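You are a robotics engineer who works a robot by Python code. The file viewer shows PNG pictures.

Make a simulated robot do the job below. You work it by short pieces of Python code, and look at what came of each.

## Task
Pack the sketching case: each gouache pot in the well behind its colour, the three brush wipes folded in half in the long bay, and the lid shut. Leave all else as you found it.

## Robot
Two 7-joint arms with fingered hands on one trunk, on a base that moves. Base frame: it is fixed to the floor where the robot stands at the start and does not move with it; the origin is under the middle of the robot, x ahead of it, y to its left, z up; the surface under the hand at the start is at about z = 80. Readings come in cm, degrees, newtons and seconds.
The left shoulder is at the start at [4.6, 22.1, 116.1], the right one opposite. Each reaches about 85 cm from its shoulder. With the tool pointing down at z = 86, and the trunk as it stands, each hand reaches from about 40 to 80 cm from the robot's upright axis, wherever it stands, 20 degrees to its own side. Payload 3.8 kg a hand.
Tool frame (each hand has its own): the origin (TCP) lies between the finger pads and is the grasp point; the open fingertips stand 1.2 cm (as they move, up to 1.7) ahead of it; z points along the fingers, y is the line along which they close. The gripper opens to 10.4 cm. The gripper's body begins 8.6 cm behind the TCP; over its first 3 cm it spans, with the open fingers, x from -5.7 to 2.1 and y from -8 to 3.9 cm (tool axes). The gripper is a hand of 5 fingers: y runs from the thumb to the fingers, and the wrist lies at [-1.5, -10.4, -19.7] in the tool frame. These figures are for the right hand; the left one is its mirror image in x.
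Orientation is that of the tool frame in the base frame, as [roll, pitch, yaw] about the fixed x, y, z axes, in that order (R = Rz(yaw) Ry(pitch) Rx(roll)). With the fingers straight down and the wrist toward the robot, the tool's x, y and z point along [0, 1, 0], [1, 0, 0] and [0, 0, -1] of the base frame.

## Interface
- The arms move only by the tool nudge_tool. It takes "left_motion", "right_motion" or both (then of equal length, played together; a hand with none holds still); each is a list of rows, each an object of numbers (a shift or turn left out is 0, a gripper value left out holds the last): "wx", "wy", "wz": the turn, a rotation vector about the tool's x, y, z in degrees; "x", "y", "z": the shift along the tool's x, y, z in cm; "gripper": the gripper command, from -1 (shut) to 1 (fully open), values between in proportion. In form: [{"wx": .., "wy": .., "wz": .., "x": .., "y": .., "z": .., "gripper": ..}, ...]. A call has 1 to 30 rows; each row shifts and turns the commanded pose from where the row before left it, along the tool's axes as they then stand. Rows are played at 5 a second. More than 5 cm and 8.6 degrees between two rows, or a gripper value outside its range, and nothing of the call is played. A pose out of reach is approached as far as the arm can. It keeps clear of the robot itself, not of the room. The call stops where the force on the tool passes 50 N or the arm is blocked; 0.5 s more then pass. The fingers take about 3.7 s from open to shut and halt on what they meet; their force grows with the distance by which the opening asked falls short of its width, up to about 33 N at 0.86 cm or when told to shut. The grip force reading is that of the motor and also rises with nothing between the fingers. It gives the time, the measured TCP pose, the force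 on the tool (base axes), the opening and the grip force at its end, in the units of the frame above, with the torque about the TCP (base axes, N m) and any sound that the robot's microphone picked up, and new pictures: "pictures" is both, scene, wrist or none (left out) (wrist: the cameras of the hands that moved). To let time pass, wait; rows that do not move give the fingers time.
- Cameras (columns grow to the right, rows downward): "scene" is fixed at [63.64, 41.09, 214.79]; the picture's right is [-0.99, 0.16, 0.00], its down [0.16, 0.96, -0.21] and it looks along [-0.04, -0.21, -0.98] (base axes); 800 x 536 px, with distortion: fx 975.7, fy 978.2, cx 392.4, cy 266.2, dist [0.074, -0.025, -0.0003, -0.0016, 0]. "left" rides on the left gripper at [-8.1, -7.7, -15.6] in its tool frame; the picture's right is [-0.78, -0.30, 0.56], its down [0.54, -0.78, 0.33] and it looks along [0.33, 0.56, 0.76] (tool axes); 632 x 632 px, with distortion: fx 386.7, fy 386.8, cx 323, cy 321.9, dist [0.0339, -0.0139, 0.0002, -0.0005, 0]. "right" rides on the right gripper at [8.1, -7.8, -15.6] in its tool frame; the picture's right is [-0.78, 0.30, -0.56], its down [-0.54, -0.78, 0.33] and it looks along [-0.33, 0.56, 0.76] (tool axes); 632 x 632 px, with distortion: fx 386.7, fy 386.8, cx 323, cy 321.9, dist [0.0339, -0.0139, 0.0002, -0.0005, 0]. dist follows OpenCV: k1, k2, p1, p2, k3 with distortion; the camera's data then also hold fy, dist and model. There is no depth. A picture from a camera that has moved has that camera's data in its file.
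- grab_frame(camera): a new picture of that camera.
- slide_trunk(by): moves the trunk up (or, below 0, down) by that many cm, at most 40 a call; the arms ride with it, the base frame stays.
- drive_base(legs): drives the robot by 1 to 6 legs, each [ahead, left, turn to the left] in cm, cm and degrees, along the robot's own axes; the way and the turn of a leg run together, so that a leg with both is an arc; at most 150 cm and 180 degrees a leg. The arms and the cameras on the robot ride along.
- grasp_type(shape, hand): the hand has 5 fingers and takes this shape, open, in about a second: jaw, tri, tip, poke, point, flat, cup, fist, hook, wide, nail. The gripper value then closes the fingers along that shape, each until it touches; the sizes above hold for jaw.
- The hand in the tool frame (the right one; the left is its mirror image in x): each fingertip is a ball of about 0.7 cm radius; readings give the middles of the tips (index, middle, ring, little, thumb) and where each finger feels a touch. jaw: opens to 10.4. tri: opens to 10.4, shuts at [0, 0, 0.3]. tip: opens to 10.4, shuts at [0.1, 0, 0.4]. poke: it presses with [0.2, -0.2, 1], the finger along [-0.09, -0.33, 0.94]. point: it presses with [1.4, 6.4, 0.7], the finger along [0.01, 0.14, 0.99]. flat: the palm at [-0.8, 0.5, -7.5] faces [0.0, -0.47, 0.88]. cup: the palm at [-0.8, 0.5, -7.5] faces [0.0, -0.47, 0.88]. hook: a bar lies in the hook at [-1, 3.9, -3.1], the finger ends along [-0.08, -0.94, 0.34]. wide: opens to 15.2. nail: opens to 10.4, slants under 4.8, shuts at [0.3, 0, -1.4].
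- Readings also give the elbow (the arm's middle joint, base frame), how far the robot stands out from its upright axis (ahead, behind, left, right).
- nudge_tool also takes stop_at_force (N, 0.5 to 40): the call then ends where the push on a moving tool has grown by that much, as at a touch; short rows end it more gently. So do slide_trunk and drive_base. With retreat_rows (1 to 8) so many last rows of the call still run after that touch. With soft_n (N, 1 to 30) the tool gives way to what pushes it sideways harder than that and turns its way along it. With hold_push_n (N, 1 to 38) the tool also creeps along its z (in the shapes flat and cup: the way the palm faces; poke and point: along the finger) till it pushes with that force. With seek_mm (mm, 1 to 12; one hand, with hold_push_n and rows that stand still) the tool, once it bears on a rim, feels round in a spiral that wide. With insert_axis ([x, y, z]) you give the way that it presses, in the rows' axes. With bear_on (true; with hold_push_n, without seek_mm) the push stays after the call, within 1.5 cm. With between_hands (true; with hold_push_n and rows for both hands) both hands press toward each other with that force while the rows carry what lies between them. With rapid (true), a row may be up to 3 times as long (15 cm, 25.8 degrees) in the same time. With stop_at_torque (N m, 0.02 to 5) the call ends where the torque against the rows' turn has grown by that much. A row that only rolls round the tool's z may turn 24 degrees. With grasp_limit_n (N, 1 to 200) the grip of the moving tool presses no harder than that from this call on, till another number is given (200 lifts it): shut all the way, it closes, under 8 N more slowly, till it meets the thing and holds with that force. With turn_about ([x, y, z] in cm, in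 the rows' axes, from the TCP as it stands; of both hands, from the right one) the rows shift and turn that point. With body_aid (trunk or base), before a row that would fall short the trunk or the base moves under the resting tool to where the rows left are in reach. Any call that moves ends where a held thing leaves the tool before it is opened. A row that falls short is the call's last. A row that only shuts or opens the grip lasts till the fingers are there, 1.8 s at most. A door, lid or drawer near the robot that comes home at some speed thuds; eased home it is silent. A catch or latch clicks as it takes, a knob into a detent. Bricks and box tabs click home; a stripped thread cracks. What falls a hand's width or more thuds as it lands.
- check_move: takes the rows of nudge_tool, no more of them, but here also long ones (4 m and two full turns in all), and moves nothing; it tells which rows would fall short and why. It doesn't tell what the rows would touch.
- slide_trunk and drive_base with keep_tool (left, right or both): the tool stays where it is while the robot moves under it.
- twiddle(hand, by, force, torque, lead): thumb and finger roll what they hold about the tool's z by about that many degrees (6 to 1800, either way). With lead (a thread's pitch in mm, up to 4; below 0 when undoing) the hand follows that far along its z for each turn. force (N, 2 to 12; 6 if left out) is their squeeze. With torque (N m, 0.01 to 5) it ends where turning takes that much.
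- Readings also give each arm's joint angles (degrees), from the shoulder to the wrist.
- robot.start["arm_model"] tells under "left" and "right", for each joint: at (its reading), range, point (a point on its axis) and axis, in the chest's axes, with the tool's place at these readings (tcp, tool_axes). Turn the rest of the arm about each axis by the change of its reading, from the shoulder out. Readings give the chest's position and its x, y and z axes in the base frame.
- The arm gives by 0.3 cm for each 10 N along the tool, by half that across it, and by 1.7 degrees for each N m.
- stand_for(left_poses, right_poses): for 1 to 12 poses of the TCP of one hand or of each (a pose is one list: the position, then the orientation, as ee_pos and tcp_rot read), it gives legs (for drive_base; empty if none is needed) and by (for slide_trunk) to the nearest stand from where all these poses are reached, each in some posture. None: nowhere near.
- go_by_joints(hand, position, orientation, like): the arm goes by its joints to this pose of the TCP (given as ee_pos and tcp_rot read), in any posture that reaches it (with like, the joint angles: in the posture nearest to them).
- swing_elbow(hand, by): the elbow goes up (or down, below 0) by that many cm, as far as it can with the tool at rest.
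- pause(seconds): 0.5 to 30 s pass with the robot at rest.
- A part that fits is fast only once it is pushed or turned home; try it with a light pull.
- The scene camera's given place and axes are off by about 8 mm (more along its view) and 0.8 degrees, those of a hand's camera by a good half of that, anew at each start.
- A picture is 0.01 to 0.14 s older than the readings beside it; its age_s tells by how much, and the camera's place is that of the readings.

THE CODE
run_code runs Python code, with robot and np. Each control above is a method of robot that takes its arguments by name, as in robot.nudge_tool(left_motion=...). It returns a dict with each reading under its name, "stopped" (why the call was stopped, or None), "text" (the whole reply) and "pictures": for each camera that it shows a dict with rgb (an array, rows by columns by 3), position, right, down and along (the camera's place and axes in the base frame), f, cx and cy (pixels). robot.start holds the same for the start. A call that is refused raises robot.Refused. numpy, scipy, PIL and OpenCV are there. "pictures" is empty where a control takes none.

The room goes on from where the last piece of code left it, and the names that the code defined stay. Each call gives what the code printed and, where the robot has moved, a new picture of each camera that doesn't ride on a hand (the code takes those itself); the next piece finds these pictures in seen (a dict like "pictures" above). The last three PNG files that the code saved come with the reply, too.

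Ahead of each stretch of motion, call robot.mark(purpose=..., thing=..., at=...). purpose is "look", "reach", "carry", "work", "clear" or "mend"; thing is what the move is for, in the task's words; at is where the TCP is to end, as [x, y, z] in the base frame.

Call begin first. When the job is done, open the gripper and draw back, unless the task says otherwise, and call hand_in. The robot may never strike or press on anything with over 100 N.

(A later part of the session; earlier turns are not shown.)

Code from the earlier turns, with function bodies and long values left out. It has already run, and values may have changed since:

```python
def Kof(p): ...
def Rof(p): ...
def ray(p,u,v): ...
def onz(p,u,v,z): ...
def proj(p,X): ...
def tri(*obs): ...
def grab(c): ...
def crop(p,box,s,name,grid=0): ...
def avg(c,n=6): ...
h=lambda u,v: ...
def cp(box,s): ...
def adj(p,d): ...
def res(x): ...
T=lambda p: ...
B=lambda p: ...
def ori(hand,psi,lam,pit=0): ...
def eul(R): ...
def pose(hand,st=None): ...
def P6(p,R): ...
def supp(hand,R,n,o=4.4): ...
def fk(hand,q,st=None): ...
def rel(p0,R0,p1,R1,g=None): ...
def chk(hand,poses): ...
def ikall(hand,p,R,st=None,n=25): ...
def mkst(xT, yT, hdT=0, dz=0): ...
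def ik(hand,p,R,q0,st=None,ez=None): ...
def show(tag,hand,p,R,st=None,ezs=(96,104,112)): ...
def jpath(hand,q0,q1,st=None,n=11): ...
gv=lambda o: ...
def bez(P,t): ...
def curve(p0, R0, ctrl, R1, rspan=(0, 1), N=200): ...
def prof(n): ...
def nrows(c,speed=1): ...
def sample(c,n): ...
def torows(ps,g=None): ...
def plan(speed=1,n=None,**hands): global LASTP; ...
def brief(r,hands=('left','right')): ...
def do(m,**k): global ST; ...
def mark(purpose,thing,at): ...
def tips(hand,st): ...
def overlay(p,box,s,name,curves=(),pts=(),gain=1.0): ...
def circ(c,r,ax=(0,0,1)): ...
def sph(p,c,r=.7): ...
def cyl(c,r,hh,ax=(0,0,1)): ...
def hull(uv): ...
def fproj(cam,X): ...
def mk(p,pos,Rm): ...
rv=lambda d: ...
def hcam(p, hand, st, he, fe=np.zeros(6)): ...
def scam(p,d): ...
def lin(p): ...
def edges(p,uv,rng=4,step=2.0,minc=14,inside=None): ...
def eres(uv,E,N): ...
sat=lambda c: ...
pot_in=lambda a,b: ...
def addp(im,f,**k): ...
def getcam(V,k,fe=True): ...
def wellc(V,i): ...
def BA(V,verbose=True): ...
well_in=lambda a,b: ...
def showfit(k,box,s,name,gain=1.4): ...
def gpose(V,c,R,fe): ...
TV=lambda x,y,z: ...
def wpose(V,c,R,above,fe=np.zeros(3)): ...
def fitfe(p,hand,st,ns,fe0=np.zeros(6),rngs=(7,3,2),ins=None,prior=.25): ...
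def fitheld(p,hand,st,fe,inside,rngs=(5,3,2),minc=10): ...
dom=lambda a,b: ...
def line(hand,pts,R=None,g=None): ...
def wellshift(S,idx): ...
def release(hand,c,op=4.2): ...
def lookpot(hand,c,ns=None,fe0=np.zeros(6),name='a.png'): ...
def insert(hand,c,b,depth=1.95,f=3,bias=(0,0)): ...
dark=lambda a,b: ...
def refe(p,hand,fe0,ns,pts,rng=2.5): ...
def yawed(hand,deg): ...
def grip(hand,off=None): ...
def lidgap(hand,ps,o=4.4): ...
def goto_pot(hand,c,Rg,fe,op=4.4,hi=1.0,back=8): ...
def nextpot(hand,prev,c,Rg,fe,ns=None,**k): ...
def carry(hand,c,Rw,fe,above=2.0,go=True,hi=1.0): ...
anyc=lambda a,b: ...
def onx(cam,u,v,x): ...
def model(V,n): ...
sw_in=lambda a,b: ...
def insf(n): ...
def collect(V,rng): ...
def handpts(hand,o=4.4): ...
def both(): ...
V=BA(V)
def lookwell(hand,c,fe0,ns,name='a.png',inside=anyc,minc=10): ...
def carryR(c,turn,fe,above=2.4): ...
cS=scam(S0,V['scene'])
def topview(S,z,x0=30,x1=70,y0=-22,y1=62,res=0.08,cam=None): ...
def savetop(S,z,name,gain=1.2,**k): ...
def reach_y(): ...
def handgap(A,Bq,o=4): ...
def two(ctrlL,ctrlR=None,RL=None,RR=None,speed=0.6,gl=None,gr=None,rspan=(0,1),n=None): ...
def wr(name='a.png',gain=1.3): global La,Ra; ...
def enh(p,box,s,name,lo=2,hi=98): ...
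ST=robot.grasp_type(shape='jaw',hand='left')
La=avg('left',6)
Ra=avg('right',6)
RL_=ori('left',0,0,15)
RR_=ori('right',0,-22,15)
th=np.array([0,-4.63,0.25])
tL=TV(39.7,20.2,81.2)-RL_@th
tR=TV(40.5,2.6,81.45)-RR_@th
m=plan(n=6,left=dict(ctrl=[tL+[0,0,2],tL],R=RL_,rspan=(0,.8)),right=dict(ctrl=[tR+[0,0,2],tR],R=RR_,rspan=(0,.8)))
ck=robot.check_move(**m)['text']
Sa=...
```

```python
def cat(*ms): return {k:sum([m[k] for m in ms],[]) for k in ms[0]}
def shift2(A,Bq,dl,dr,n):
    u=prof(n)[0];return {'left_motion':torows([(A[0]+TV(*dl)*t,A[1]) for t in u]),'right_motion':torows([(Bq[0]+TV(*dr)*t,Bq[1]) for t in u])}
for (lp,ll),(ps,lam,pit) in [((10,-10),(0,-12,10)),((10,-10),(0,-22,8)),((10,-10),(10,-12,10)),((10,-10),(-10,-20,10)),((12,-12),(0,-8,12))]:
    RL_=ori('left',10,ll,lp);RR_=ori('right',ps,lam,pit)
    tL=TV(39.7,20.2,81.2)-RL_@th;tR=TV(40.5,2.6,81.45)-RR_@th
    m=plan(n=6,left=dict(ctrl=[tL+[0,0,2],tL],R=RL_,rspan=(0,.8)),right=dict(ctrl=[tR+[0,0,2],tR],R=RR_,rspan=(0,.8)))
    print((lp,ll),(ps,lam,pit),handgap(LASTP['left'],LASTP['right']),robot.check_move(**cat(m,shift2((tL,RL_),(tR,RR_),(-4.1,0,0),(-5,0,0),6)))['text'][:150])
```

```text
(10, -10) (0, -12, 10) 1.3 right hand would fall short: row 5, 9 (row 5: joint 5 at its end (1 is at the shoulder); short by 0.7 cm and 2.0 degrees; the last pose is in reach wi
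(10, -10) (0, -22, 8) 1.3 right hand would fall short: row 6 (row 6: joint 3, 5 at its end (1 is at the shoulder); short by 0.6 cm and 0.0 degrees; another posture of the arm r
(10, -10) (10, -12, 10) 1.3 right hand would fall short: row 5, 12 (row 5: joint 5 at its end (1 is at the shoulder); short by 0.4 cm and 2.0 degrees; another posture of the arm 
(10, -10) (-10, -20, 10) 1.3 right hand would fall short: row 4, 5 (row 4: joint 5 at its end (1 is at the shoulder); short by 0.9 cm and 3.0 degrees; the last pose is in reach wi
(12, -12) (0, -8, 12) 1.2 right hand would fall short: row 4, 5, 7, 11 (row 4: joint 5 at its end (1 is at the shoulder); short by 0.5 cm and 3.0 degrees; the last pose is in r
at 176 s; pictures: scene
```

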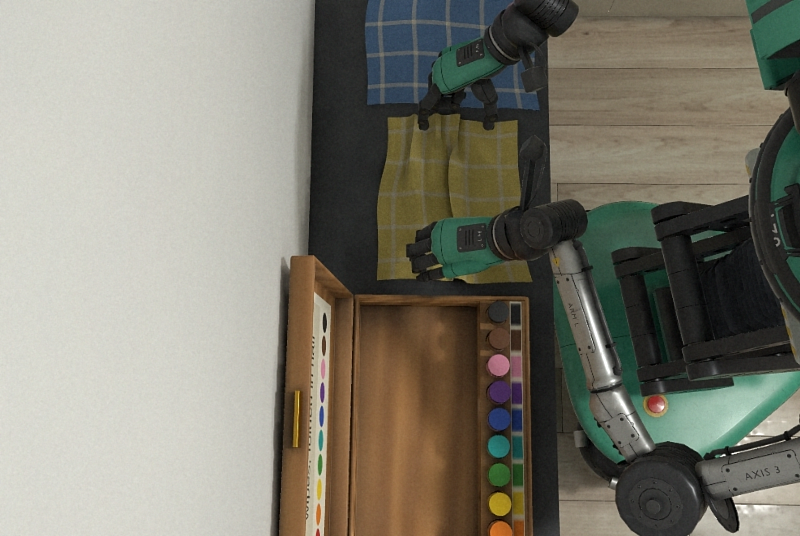

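```python
ix=np.array([0,4.5,0.4])
for (lp,ll),(ps,lam,pit) in [((-10,0),(0,-22,-10)),((-8,0),(0,-22,-8))]:
    RL_=ori('left',0,ll,lp);RR_=ori('right',ps,lam,pit)
    tL=TV(57.5,20.0,81.15)-RL_@ix;tR=TV(56.4,2.4,81.35)-RR_@ix
    m=plan(n=6,left=dict(ctrl=[tL+[0,0,2.5],tL],R=RL_,rspan=(0,.8)),right=dict(ctrl=[tR+[0,0,2.5],tR],R=RR_,rspan=(0,.8)))
    print((lp,ll),(ps,lam,pit),T(tL),T(tR),handgap(LASTP['left'],LASTP['right']),lidgap('left',[(tL+TV(4.2,0,0),RL_)],7.6),robot.check_move(**cat(m,shift2((tL,RL_),(tR,RR_),(4.2,0,0),(6.2,0,0),8)))['text'][:250])
```

```text
(-10, 0) (0, -22, -10) [53.14 20.   82.33] [52.03  2.25 82.5 ] 1.3 2.2 every row is in reach
left fingertips at the last pose, as now bent (base frame): [[64.1, 8.7, 81.2], [64.4, 10.4, 81.2], [64.7, 12.0, 81.5], [65.4, 13.5, 82.9], [55.4, 10.8, 82.8]]
right fingertips at the last pose, as now bent (base frame): [[62.2,
(-8, 0) (0, -22, -8) [53.1  20.   82.17] [52.    2.25 82.34] 1.3 2.4 every row is in reach
left fingertips at the last pose, as now bent (base frame): [[64.1, 8.8, 81.2], [64.4, 10.4, 81.2], [64.7, 12.0, 81.5], [65.3, 13.5, 83.0], [55.4, 10.9, 82.5]]
right fingertips at the last pose, as now bent (base frame): [[62.2,
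at 176 s; pictures: scene
```

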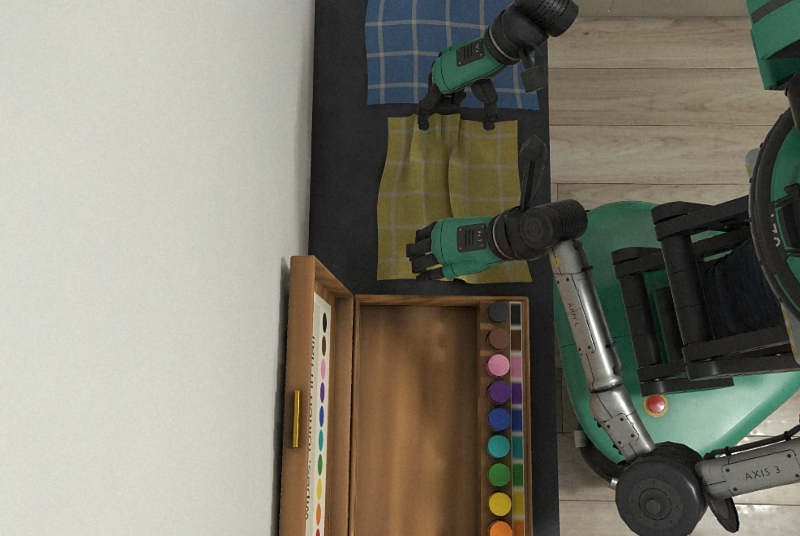

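```python
RL_=ori('left',0,0,-10);RR_=ori('right',0,-22,-10)
tL=TV(57.5,20.0,81.15)-RL_@ix;tR=TV(56.4,2.4,81.35)-RR_@ix
m=plan(n=6,left=dict(ctrl=[tL+[0,0,2.5],tL],R=RL_,rspan=(0,.8)),right=dict(ctrl=[tR+[0,0,2.5],tR],R=RR_,rspan=(0,.8)))
mark('mend','yellow brush wipe',tL+TV(4.5,0,0));do(m)
d=two([(4.6,0,0)],[(6.6,0,0)],n=9);d={k:[{}]*4+v for k,v in d.items()}
do(d,hold_push_n=7)
Sa=avg('scene',2);savetop(Sa,80.1,'c.png',x0=32,x1=67,y0=-5,y1=29,res=0.035,gain=1.8);wr()
```

```text
t 178.1 stopped: None base [5.11, 21.28, -0.5] chest [5.81, 21.36, 116.79] out [59.0, 36.0, 35.0, 57.0]
  left T [53.2  19.96 82.37] rot [-170.1, -0.2, 80.3] F [0.0, 0.2, 0.2] open 7.75 grip 0.0 elbT [ 27.  48. 102.] q [ 65.   5. -73.  81.  33. -83.  59.]
  right T [52.11  2.34 82.48] rot [-169.2, -21.8, 76.8] F [1.3, -0.3, -0.6] open 7.65 grip 0.0 elbT [ 21. -26. 114.] q [  75.   81.  -92.  114. -113.   38. -121.]
  > left joints allow a turn about the tool's z of: [100.0, -60.0]
  > right joints allow a turn about the tool's z of: [320.0, -10.0]
t 181.2 stopped: None base [5.11, 21.28, -0.5] chest [5.41, 21.48, 116.78] out [63.0, 36.0, 35.0, 55.0]
  left T [57.29 19.87 81.89] rot [-170.9, -0.1, 80.3] F [-4.3, 0.7, 8.9] open 7.97 grip 0.1 elbT [ 28.  46. 103.] q [ 67.  -0. -72.  67.  33. -77.  54.]
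  right T [58.24  2.86 82.13] rot [-170.3, -22.1, 77.2] F [-5.9, 2.0, 10.8] open 7.7 grip 0.1 elbT [ 25. -24. 112.] q [  76.   71.  -90.   99. -106.   38. -128.]
  > right_touch: [[-0.48, 5.11, 0.99], -, -, -, -]
  > left joints allow a turn about the tool's z of: [80.0, -50.0]
  > right joints allow a turn about the tool's z of: [140.0, -10.0]
at 182 s; pictures: scene, c.png, a.png
```

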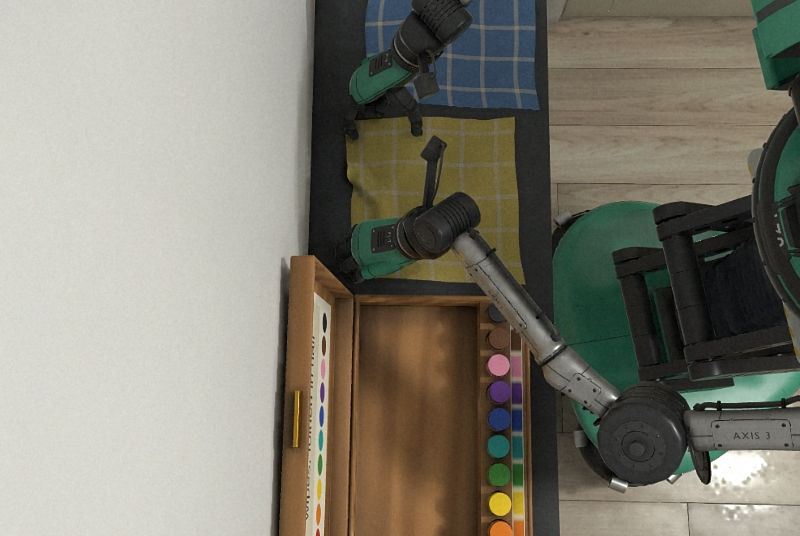

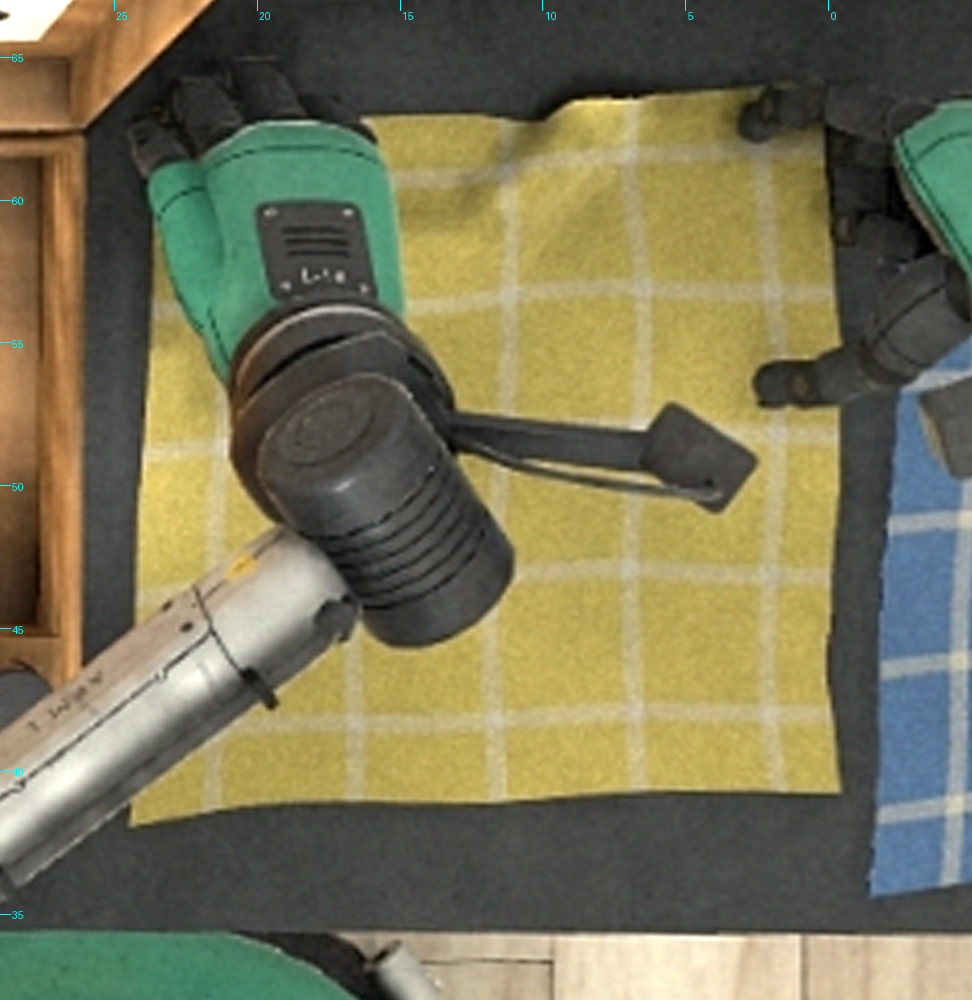

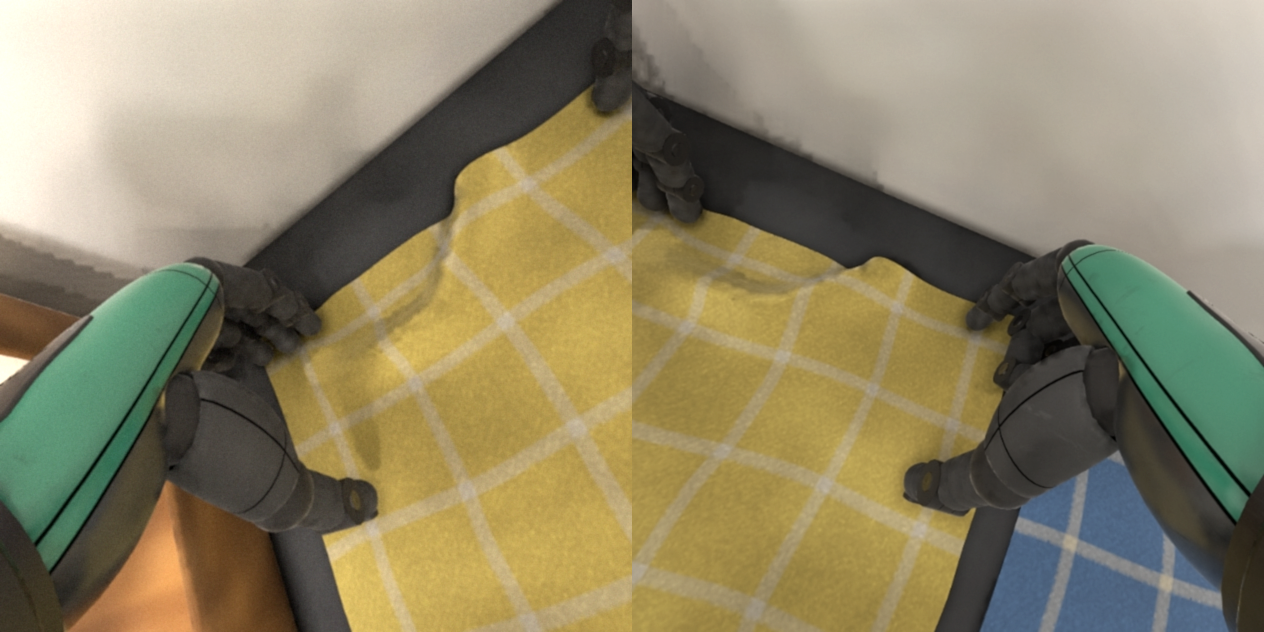

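```python
yL=TV(50.9,20.9,81.55);yR=TV(51.7,2.2,81.8)
mark('mend','yellow brush wipe',yL)
do(two([(0,0,2),(-4,0,2.5)],speed=0.5,RL=ori('left',0,0,-3),RR=ori('right',0,-22,-3),gr=gv(3.5)))
ST=robot.grasp_type(shape='tip',hand='left')
m=plan(n=12,left=dict(ctrl=[yL+[0,0,2.5],yL],R=ori('left',0,0,-0.1),g=gv(3.5),rspan=(0,.6)),right=dict(ctrl=[yR+[0,0,2.5],yR],R=ori('right',0,-22,-0.3),g=gv(3.5),rspan=(0,.6)))
do(m)
do({'left_motion':[{}]*5,'right_motion':[{}]*5},hold_push_n=12)
print(ST['left_fingertips'],ST['right_fingertips'],ST['left_torque'],ST['right_torque']);wr()
```

```text
t 183.2 stopped: None base [5.11, 21.28, -0.5] chest [5.78, 21.36, 116.76] out [59.0, 36.0, 35.0, 57.0]
  left T [53.62 20.   83.88] rot [-176.4, -0.1, 80.4] F [0.1, 0.1, 0.1] open 7.75 grip 0.0 elbT [ 27.  49. 101.] q [ 64.   7. -73.  86.  27. -82.  62.]
  right T [54.54  2.75 84.1 ] rot [-175.9, -21.8, 78.9] F [1.3, 0.2, -0.3] open 3.45 grip 0.1 elbT [ 21. -26. 113.] q [  74.   80.  -89.  114. -121.   36. -116.]
  > left joints allow a turn about the tool's z of: [110.0, -70.0]
  > right joints allow a turn about the tool's z of: [330.0, -10.0]
t 187.1 stopped: None base [5.11, 21.28, -0.5] chest [5.81, 21.35, 116.73] out [53.0, 36.0, 35.0, 58.0]
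  left T [50.87 20.93 81.52] rot [-179.6, 0.0, 80.4] F [0.0, 0.0, 0.2] open 3.58 grip 0.1 elbT [ 25.  52. 100.] q [ 61.  12. -77.  94.  21. -82.  68.]
  right T [51.72  2.16 81.74] rot [-179.7, -21.9, 80.2] F [0.9, 0.2, 0.0] open 3.35 grip 0.1 elbT [ 19. -27. 114.] q [  69.   85.  -91.  119. -137.   30. -104.]
  > left joints allow a turn about the tool's z of: [140.0, -90.0]
  > right joints allow a turn about the tool's z of: [320.0, -10.0]
t 188.6 stopped: None base [5.11, 21.29, -0.5] chest [5.55, 21.44, 116.75] out [53.0, 36.0, 35.0, 57.0]
  left T [50.91 20.91 81.26] rot [179.8, 0.1, 80.5] F [0.1, 2.4, 13.7] open 3.33 grip 0.0 elbT [25. 52. 99.] q [ 60.  12. -77.  94.  20. -81.  68.]
  right T [51.65  2.54 81.44] rot [-179.9, -21.9, 80.5] F [0.8, -0.8, 8.7] open 3.58 grip 0.1 elbT [ 20. -27. 113.] q [  68.   84.  -91.  119. -138.   30. -103.]
  > left_mean force: [0.4, 1.65, 9.95]
  > right_mean force: [-0.14, -2.4, 9.21]
  > right_touch: [[-0.65, 2.45, 1.07], -, -, -, [-0.52, -2.76, 1.1]]
  > left joints allow a turn about the tool's z of: [140.0, -90.0]
  > right joints allow a turn about the tool's z of: [320.0, -10.0]
[[-0.04, 2.43, 0.42], [0.95, -0.31, -4.71], [2.54, -0.63, -5.46], [3.66, -0.81, -6.22], [-0.03, -2.48, 0.32]] [[-0.01, 2.35, 0.35], [-0.87, -0.4, -4.64], [-2.54, -0.83, -5.51], [-3.6, -0.74, -6.21], [-0.01, -2.6, 0.28]] [-0.02, -0.06, 0.05] [-0.14, -0.05, -0.02]
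at 189 s; pictures: scene, a.png
```

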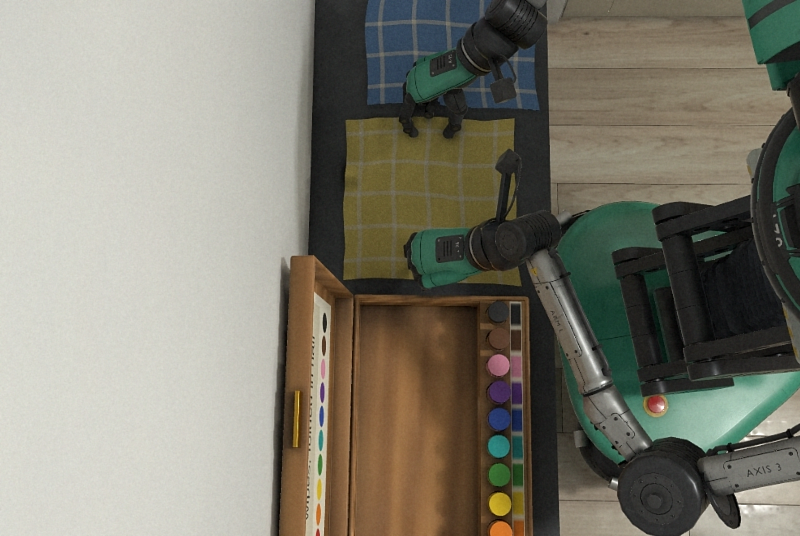

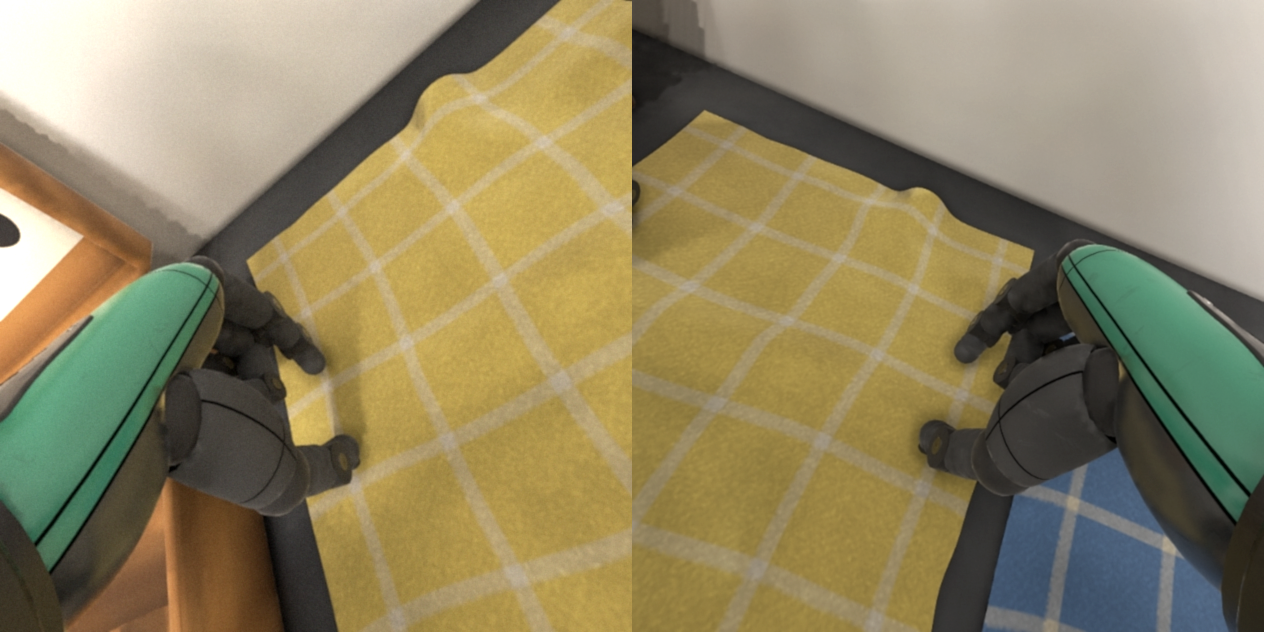

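```python
def ontool(hand,p,u,v,z=80.2):
    fe=np.array([-.1,.17,.1,0,0,0]) if hand=='left' else np.array([.05,-.1,-.07,0,0,0])
    cam=hcam(p,hand,ST,V[hand],fe);return T(onz(cam,u,v,z)-fe[:3]-pose(hand)[0])
print(ontool('left',La,329,385),ontool('right',Ra,963-632,396))
mark('work','yellow brush wipe',pose('left')[0])
do({'left_motion':[{'gripper':-1}],'right_motion':[{'gripper':-1}]},hold_push_n=12,grasp_limit_n=15)
print(ST['left_fingertips'],ST['right_fingertips'])
Sa=avg('scene',2);savetop(Sa,80.1,'c.png',x0=32,x1=67,y0=-5,y1=29,res=0.035,gain=1.8);wr()
```

```text
[ 1.17 -0.09 -1.16] [ 0.23 -0.68 -1.17]
t 191.7 stopped: None base [5.11, 21.29, -0.5] chest [5.6, 21.43, 116.75] out [53.0, 36.0, 35.0, 57.0]
  left T [51.04 20.85 81.13] rot [179.6, 0.2, 80.5] F [3.3, 0.6, 12.2] open 1.18 grip 15.1 elbT [25. 52. 99.] q [ 60.  12. -77.  94.  20. -80.  68.]
  right T [51.49  2.58 81.4 ] rot [-179.7, -22.0, 80.3] F [-3.0, 0.9, 6.7] open 0.55 grip 15.0 elbT [ 20. -27. 113.] q [  68.   84.  -91.  119. -138.   30. -102.]
  > right_touch: [-, -, -, -, [-0.45, -0.27, 1.1]]
  > left joints allow a turn about the tool's z of: [130.0, -90.0]
  > right joints allow a turn about the tool's z of: [320.0, -10.0]
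[[-0.07, 0.98, 0.39], [0.8, -0.24, -5.93], [2.51, -0.42, -6.51], [3.64, -0.61, -7.03], [-0.17, -0.56, 0.03]] [[0.11, 1.36, 0.3], [-0.83, -0.37, -5.19], [-2.45, -0.67, -5.96], [-3.49, -0.74, -6.59], [0.17, -0.17, 0.21]]
at 192 s; pictures: scene, c.png, a.png
```

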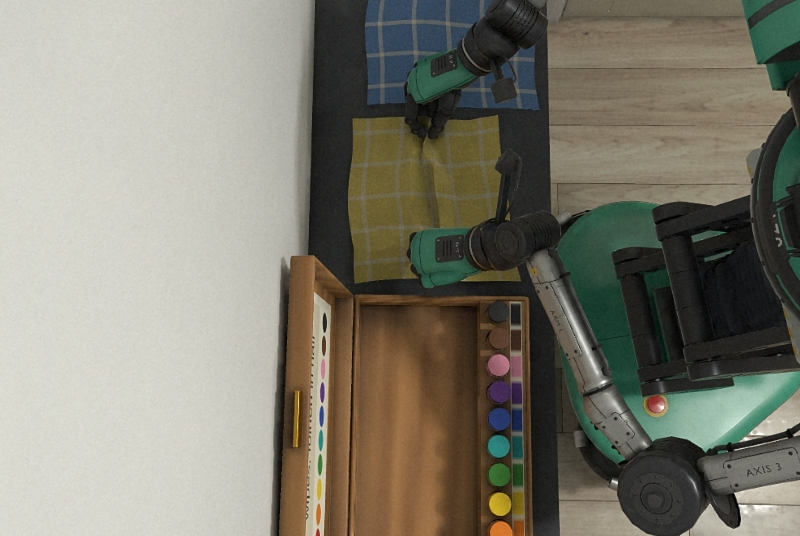

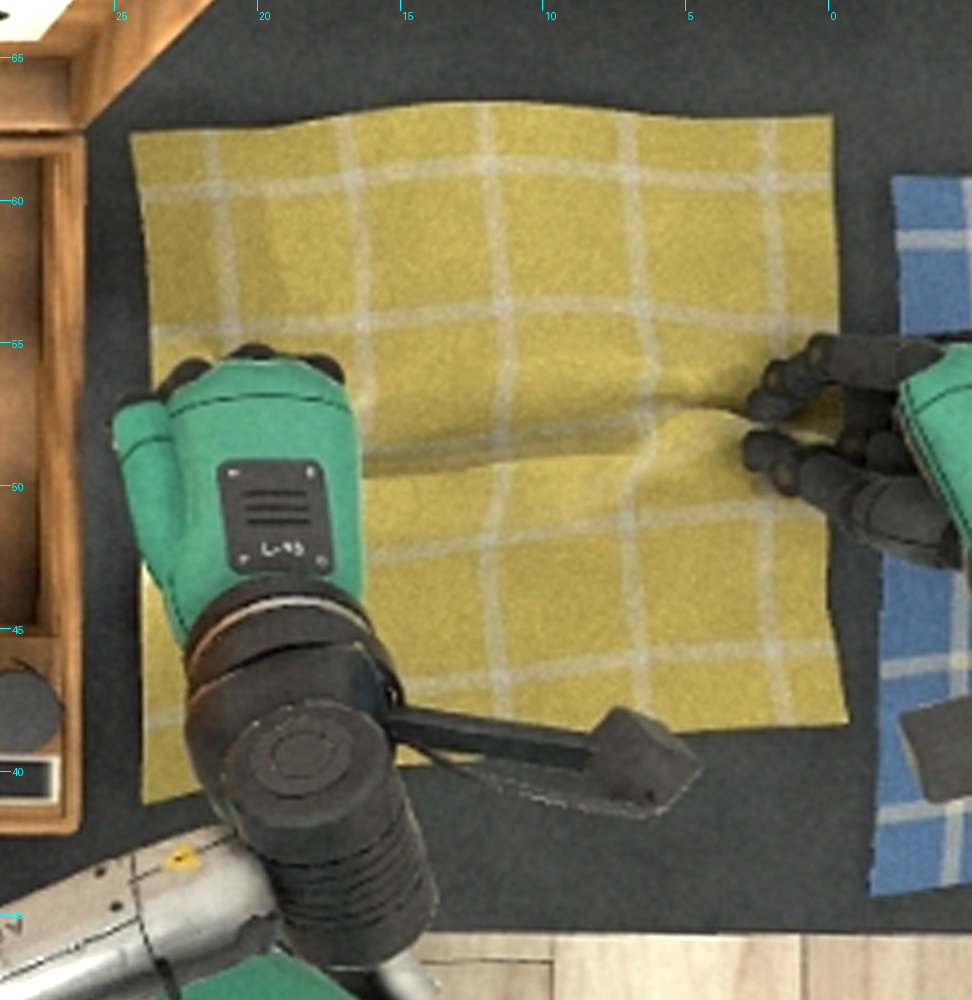

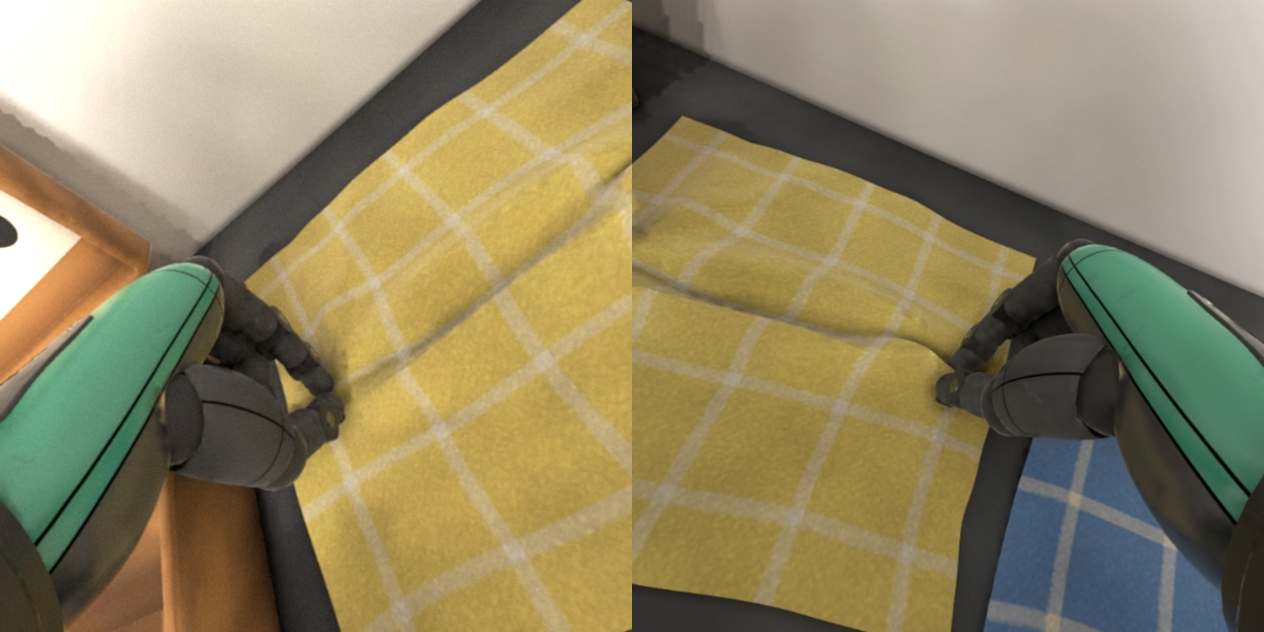

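```python
mark('work','yellow brush wipe',pose('left')[0]+[0,0,6])
do(two([(0,0,6.5)],n=9));print(ST['left_fingertips'],ST['right_fingertips']);wr()
```

```text
t 193.9 stopped: None base [5.11, 21.28, -0.5] chest [5.79, 21.34, 116.75] out [53.0, 36.0, 35.0, 58.0]
  left T [50.97 20.91 86.84] rot [-179.6, 0.0, 80.4] F [0.2, 0.1, -0.1] open 1.02 grip 15.1 elbT [ 26.  52. 101.] q [ 64.  12. -73.  98.  25. -88.  65.]
  right T [51.72  2.48 87.51] rot [-179.7, -21.9, 80.2] F [0.8, 0.0, -0.5] open 0.1 grip 6.7 elbT [ 18. -27. 115.] q [  72.   88.  -85.  124. -126.   36. -111.]
  > left joints allow a turn about the tool's z of: [150.0, -100.0]
  > right joints allow a turn about the tool's z of: [320.0, -10.0]
[[-0.15, 0.89, 0.14], [0.8, -0.24, -5.93], [2.51, -0.42, -6.51], [3.64, -0.61, -7.03], [-0.16, -0.49, 0.07]] [[0.01, 1.38, 0.43], [-0.73, -0.14, -5.84], [-2.52, -0.42, -6.6], [-3.7, -0.61, -6.96], [0.15, 0.04, 0.29]]
at 194 s; pictures: scene, a.png
```

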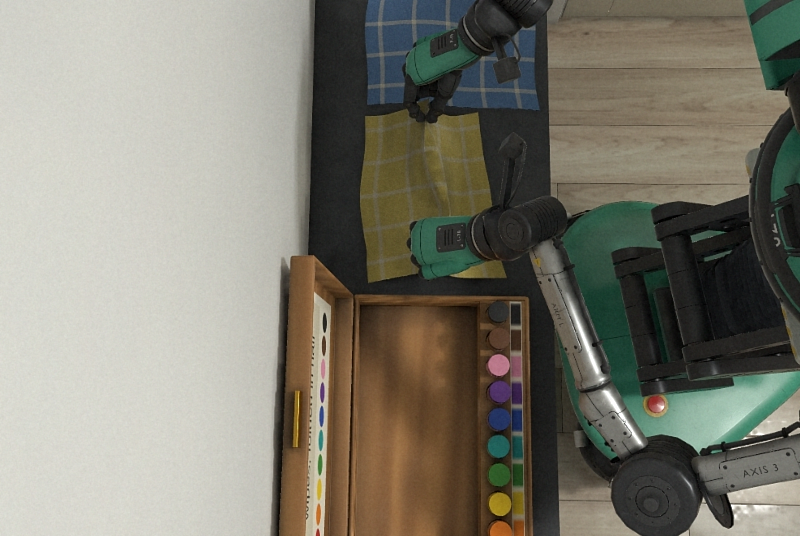

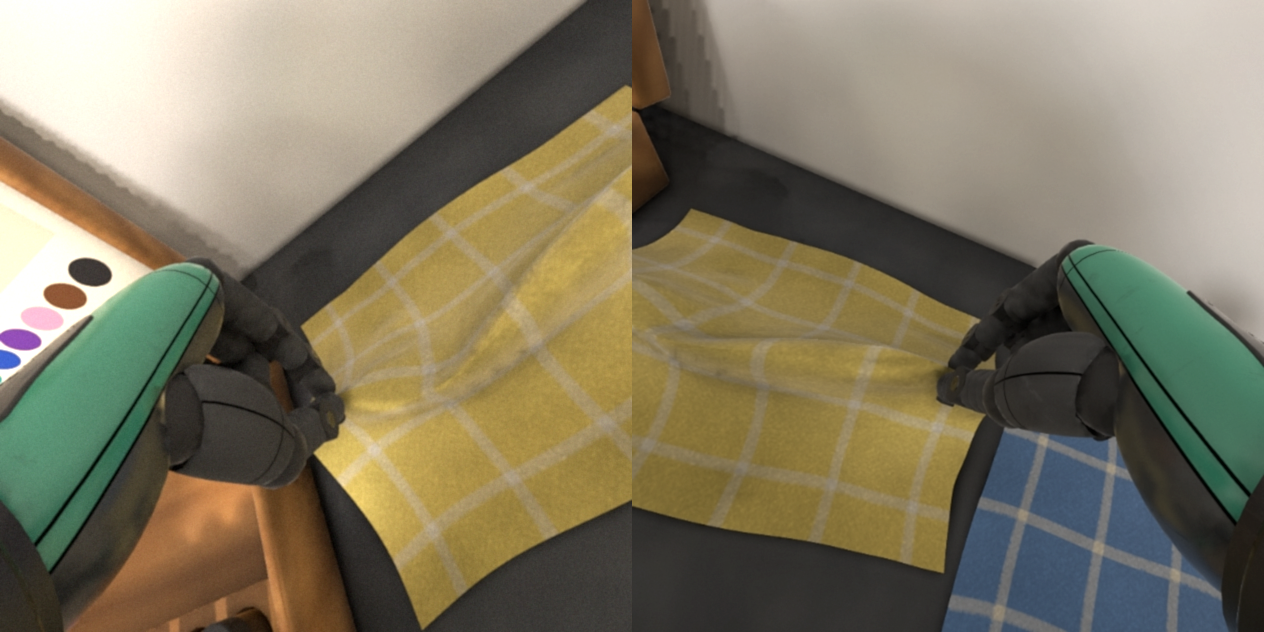

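```python
mark('work','yellow brush wipe',pose('left')[0]+[0,0,14.5])
m=two([(0,0.1,9),(0.3,0.3,14.8)],[(0,-0.1,9),(-0.45,-0.25,14.2)],RL=ori('left',0,-10),RR=ori('right',0,-13),speed=0.45)
print(handgap(LASTP['left'],LASTP['right'],0));do(m);wr()
```

```text
2.0
t 196.2 stopped: stopped in row 10 (left hand): the held thing left the tool; the commanded pose is now the measured one base [5.11, 21.28, -0.5] chest [5.78, 21.34, 116.77] out [54.0, 36.0, 35.0, 58.0]
  left T [ 51.2   21.21 101.65] rot [180.0, 9.9, 80.1] F [0.1, 0.1, -0.2] open 0.0 grip 3.5 elbT [ 29.  53. 106.] q [ 72.  12. -58. 104.  39. -96.  64.]
  right T [ 51.23   2.25 101.71] rot [179.9, -12.9, 80.1] F [0.6, 0.4, -0.3] open 0.1 grip 6.3 elbT [ 18. -27. 117.] q [  85.   88.  -69.  130. -108.   65. -120.]
  > left joints allow a turn about the tool's z of: [160.0, -120.0]
  > right joints allow a turn about the tool's z of: [310.0, -30.0]
  > stopped in row 10 (left hand): the held thing left the tool; the commanded pose is now the measured one
at 197 s; pictures: scene, a.png
```

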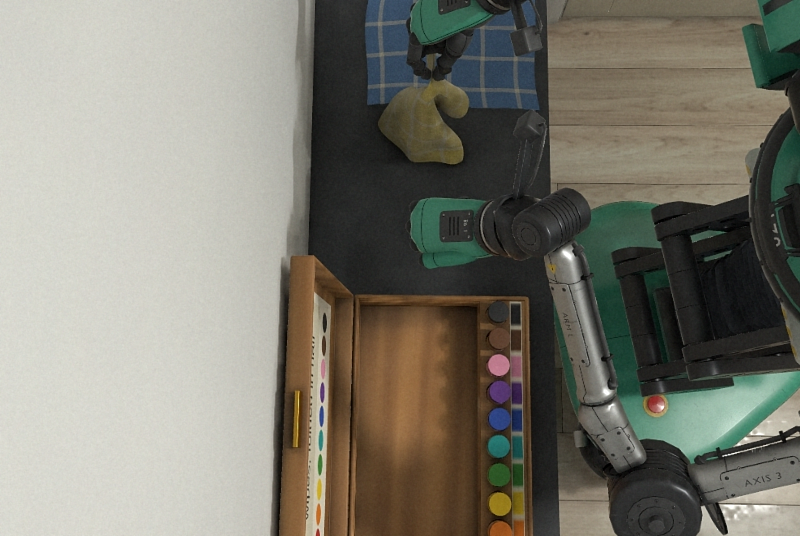

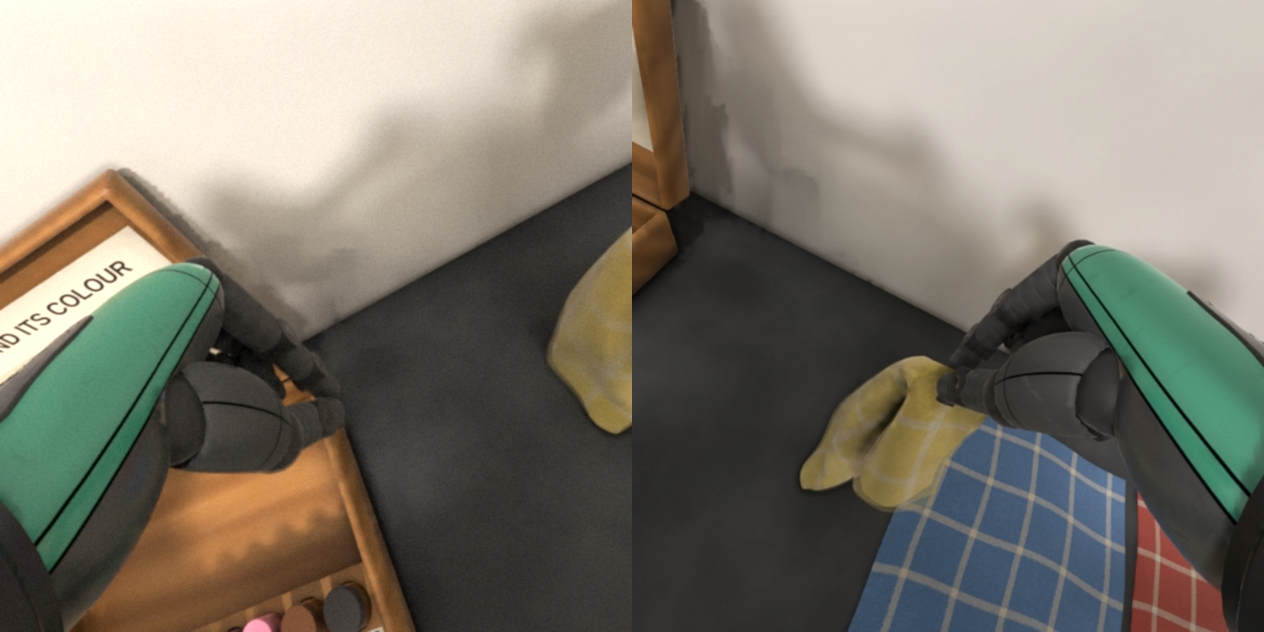

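```python
Sa=avg('scene',6);La=avg('left',6);Ra=avg('right',6)
overlay(Sa,(350,40,500,190),7,'c.png',gain=2.2);overlay(La,(482,180,632,470),4,'a.png',gain=1.5);overlay(Ra,(140,320,400,550),4.5,'b.png',gain=1.9)
```

```text
at 199 s; pictures: c.png, a.png, b.png
```

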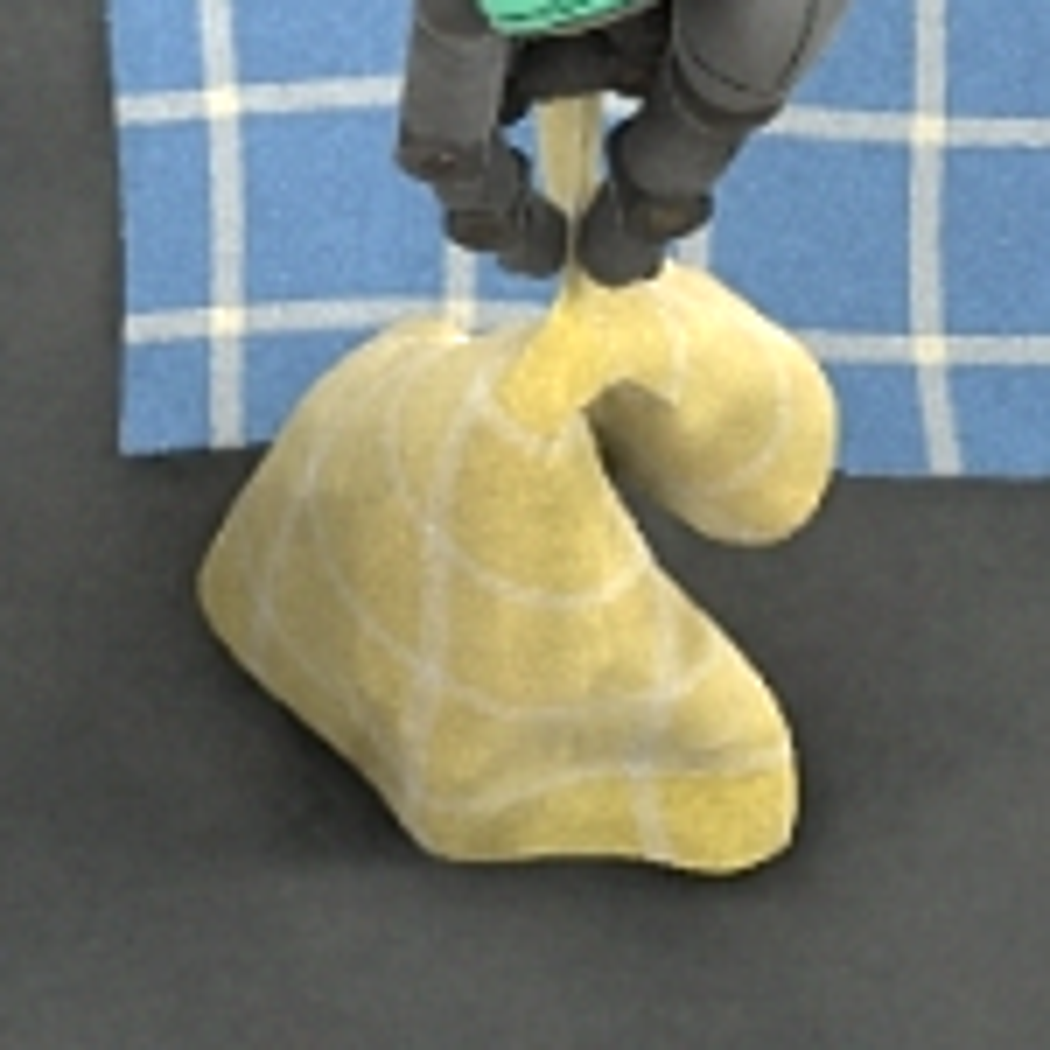

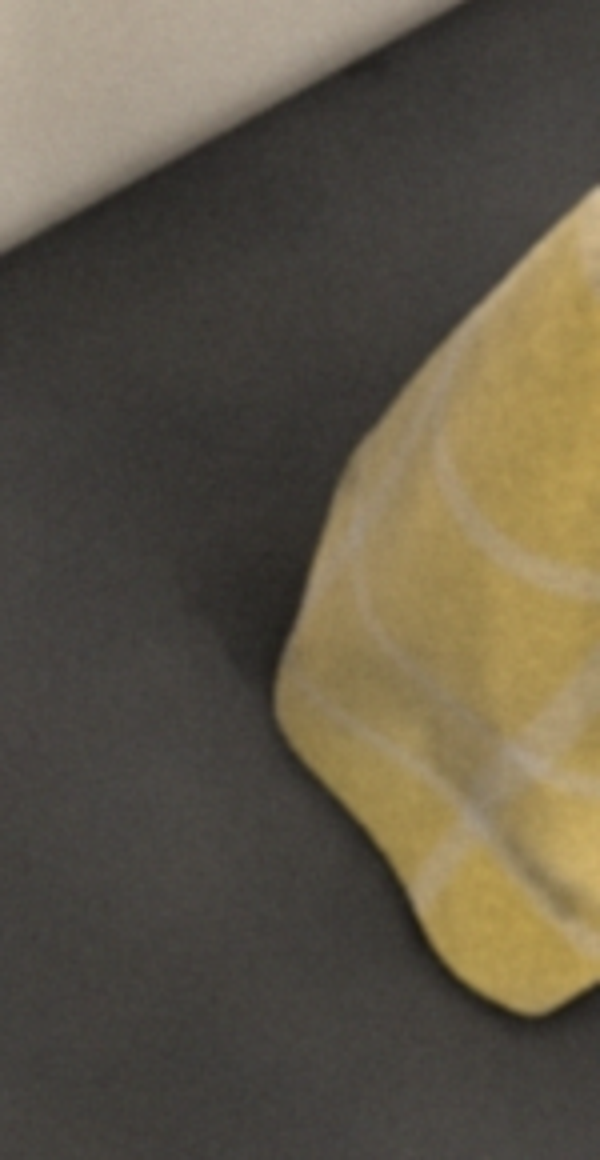

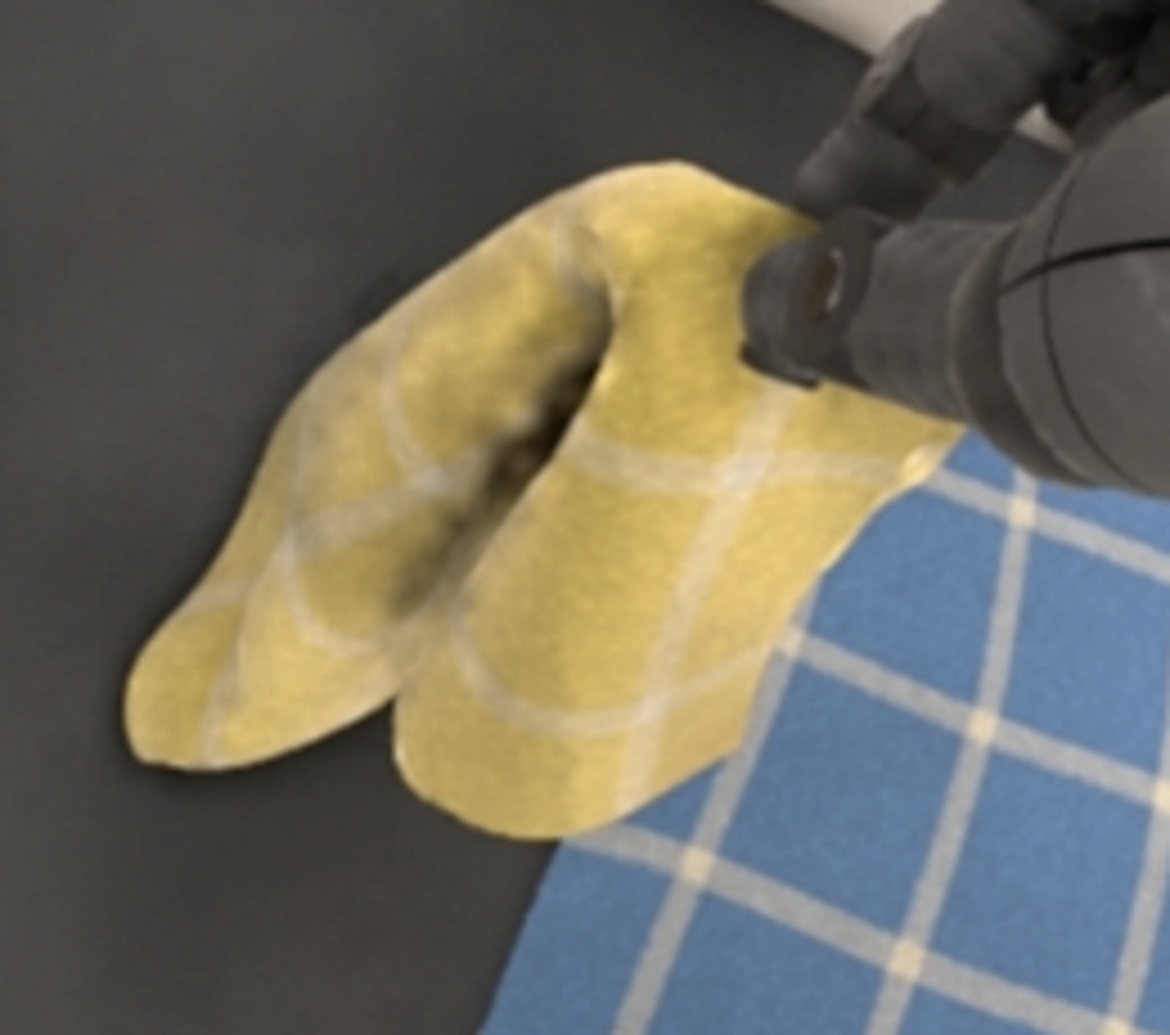

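```python
print(T(onz(cS,*cp((350,40),7)(430,848),80.4)),T(onz(cS,*cp((350,40),7)(420,800),81.5)))
pr=pose('right')[0]
m=plan(n=11,left=dict(ctrl=[TV(52.5,15,97),TV(53.5,10.5,89)],R=ori('left',0,-24),g=gv(5.0)),right=dict(ctrl=[pr+TV(0.7,-4.5,-3),TV(53,-7.2,93.3)]))
print(handgap(LASTP['left'],LASTP['right'],3));ck=robot.check_move(**m)['text'];print(ck[:200])
if ck.startswith('every'):
    mark('mend','yellow brush wipe',TV(53.5,10.5,89));do(m)
    Sa=avg('scene',4);savetop(Sa,80.3,'c.png',x0=38,x1=67,y0=-15,y1=19,res=0.035,gain=2.0);wr(gain=1.6)
```

```text
[54.34  6.5  80.4 ] [54.56  5.84 81.5 ]
2.2
every row is in reach
left fingertips at the last pose, as now bent (base frame): [[54.8, 0.9, 88.8], [54.6, 4.3, 93.1], [54.6, 6.1, 93.2], [54.7, 7.3, 93.3], [53.7, 1.5, 88.7]]
right fingertips at th
t 201.5 stopped: None base [5.11, 21.28, -0.5] chest [5.78, 21.33, 116.79] out [55.0, 36.0, 35.0, 58.0]
  left T [53.52 10.5  88.96] rot [179.9, 24.1, 80.3] F [0.0, 0.3, 0.4] open 5.05 grip 0.1 elbT [26. 47. 99.] q [ 59.   3. -66.  89.  26. -70.  71.]
  right T [53.   -7.2  93.28] rot [179.9, -13.0, 80.1] F [0.9, 0.4, 0.0] open 0.1 grip 7.0 elbT [ 14. -28. 117.] q [  75.   98.  -77.  121. -107.   44. -135.]
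  > left joints allow a turn about the tool's z of: [120.0, -70.0]
  > right joints allow a turn about the tool's z of: [330.0, -10.0]
at 202 s; pictures: scene, c.png, a.png
```

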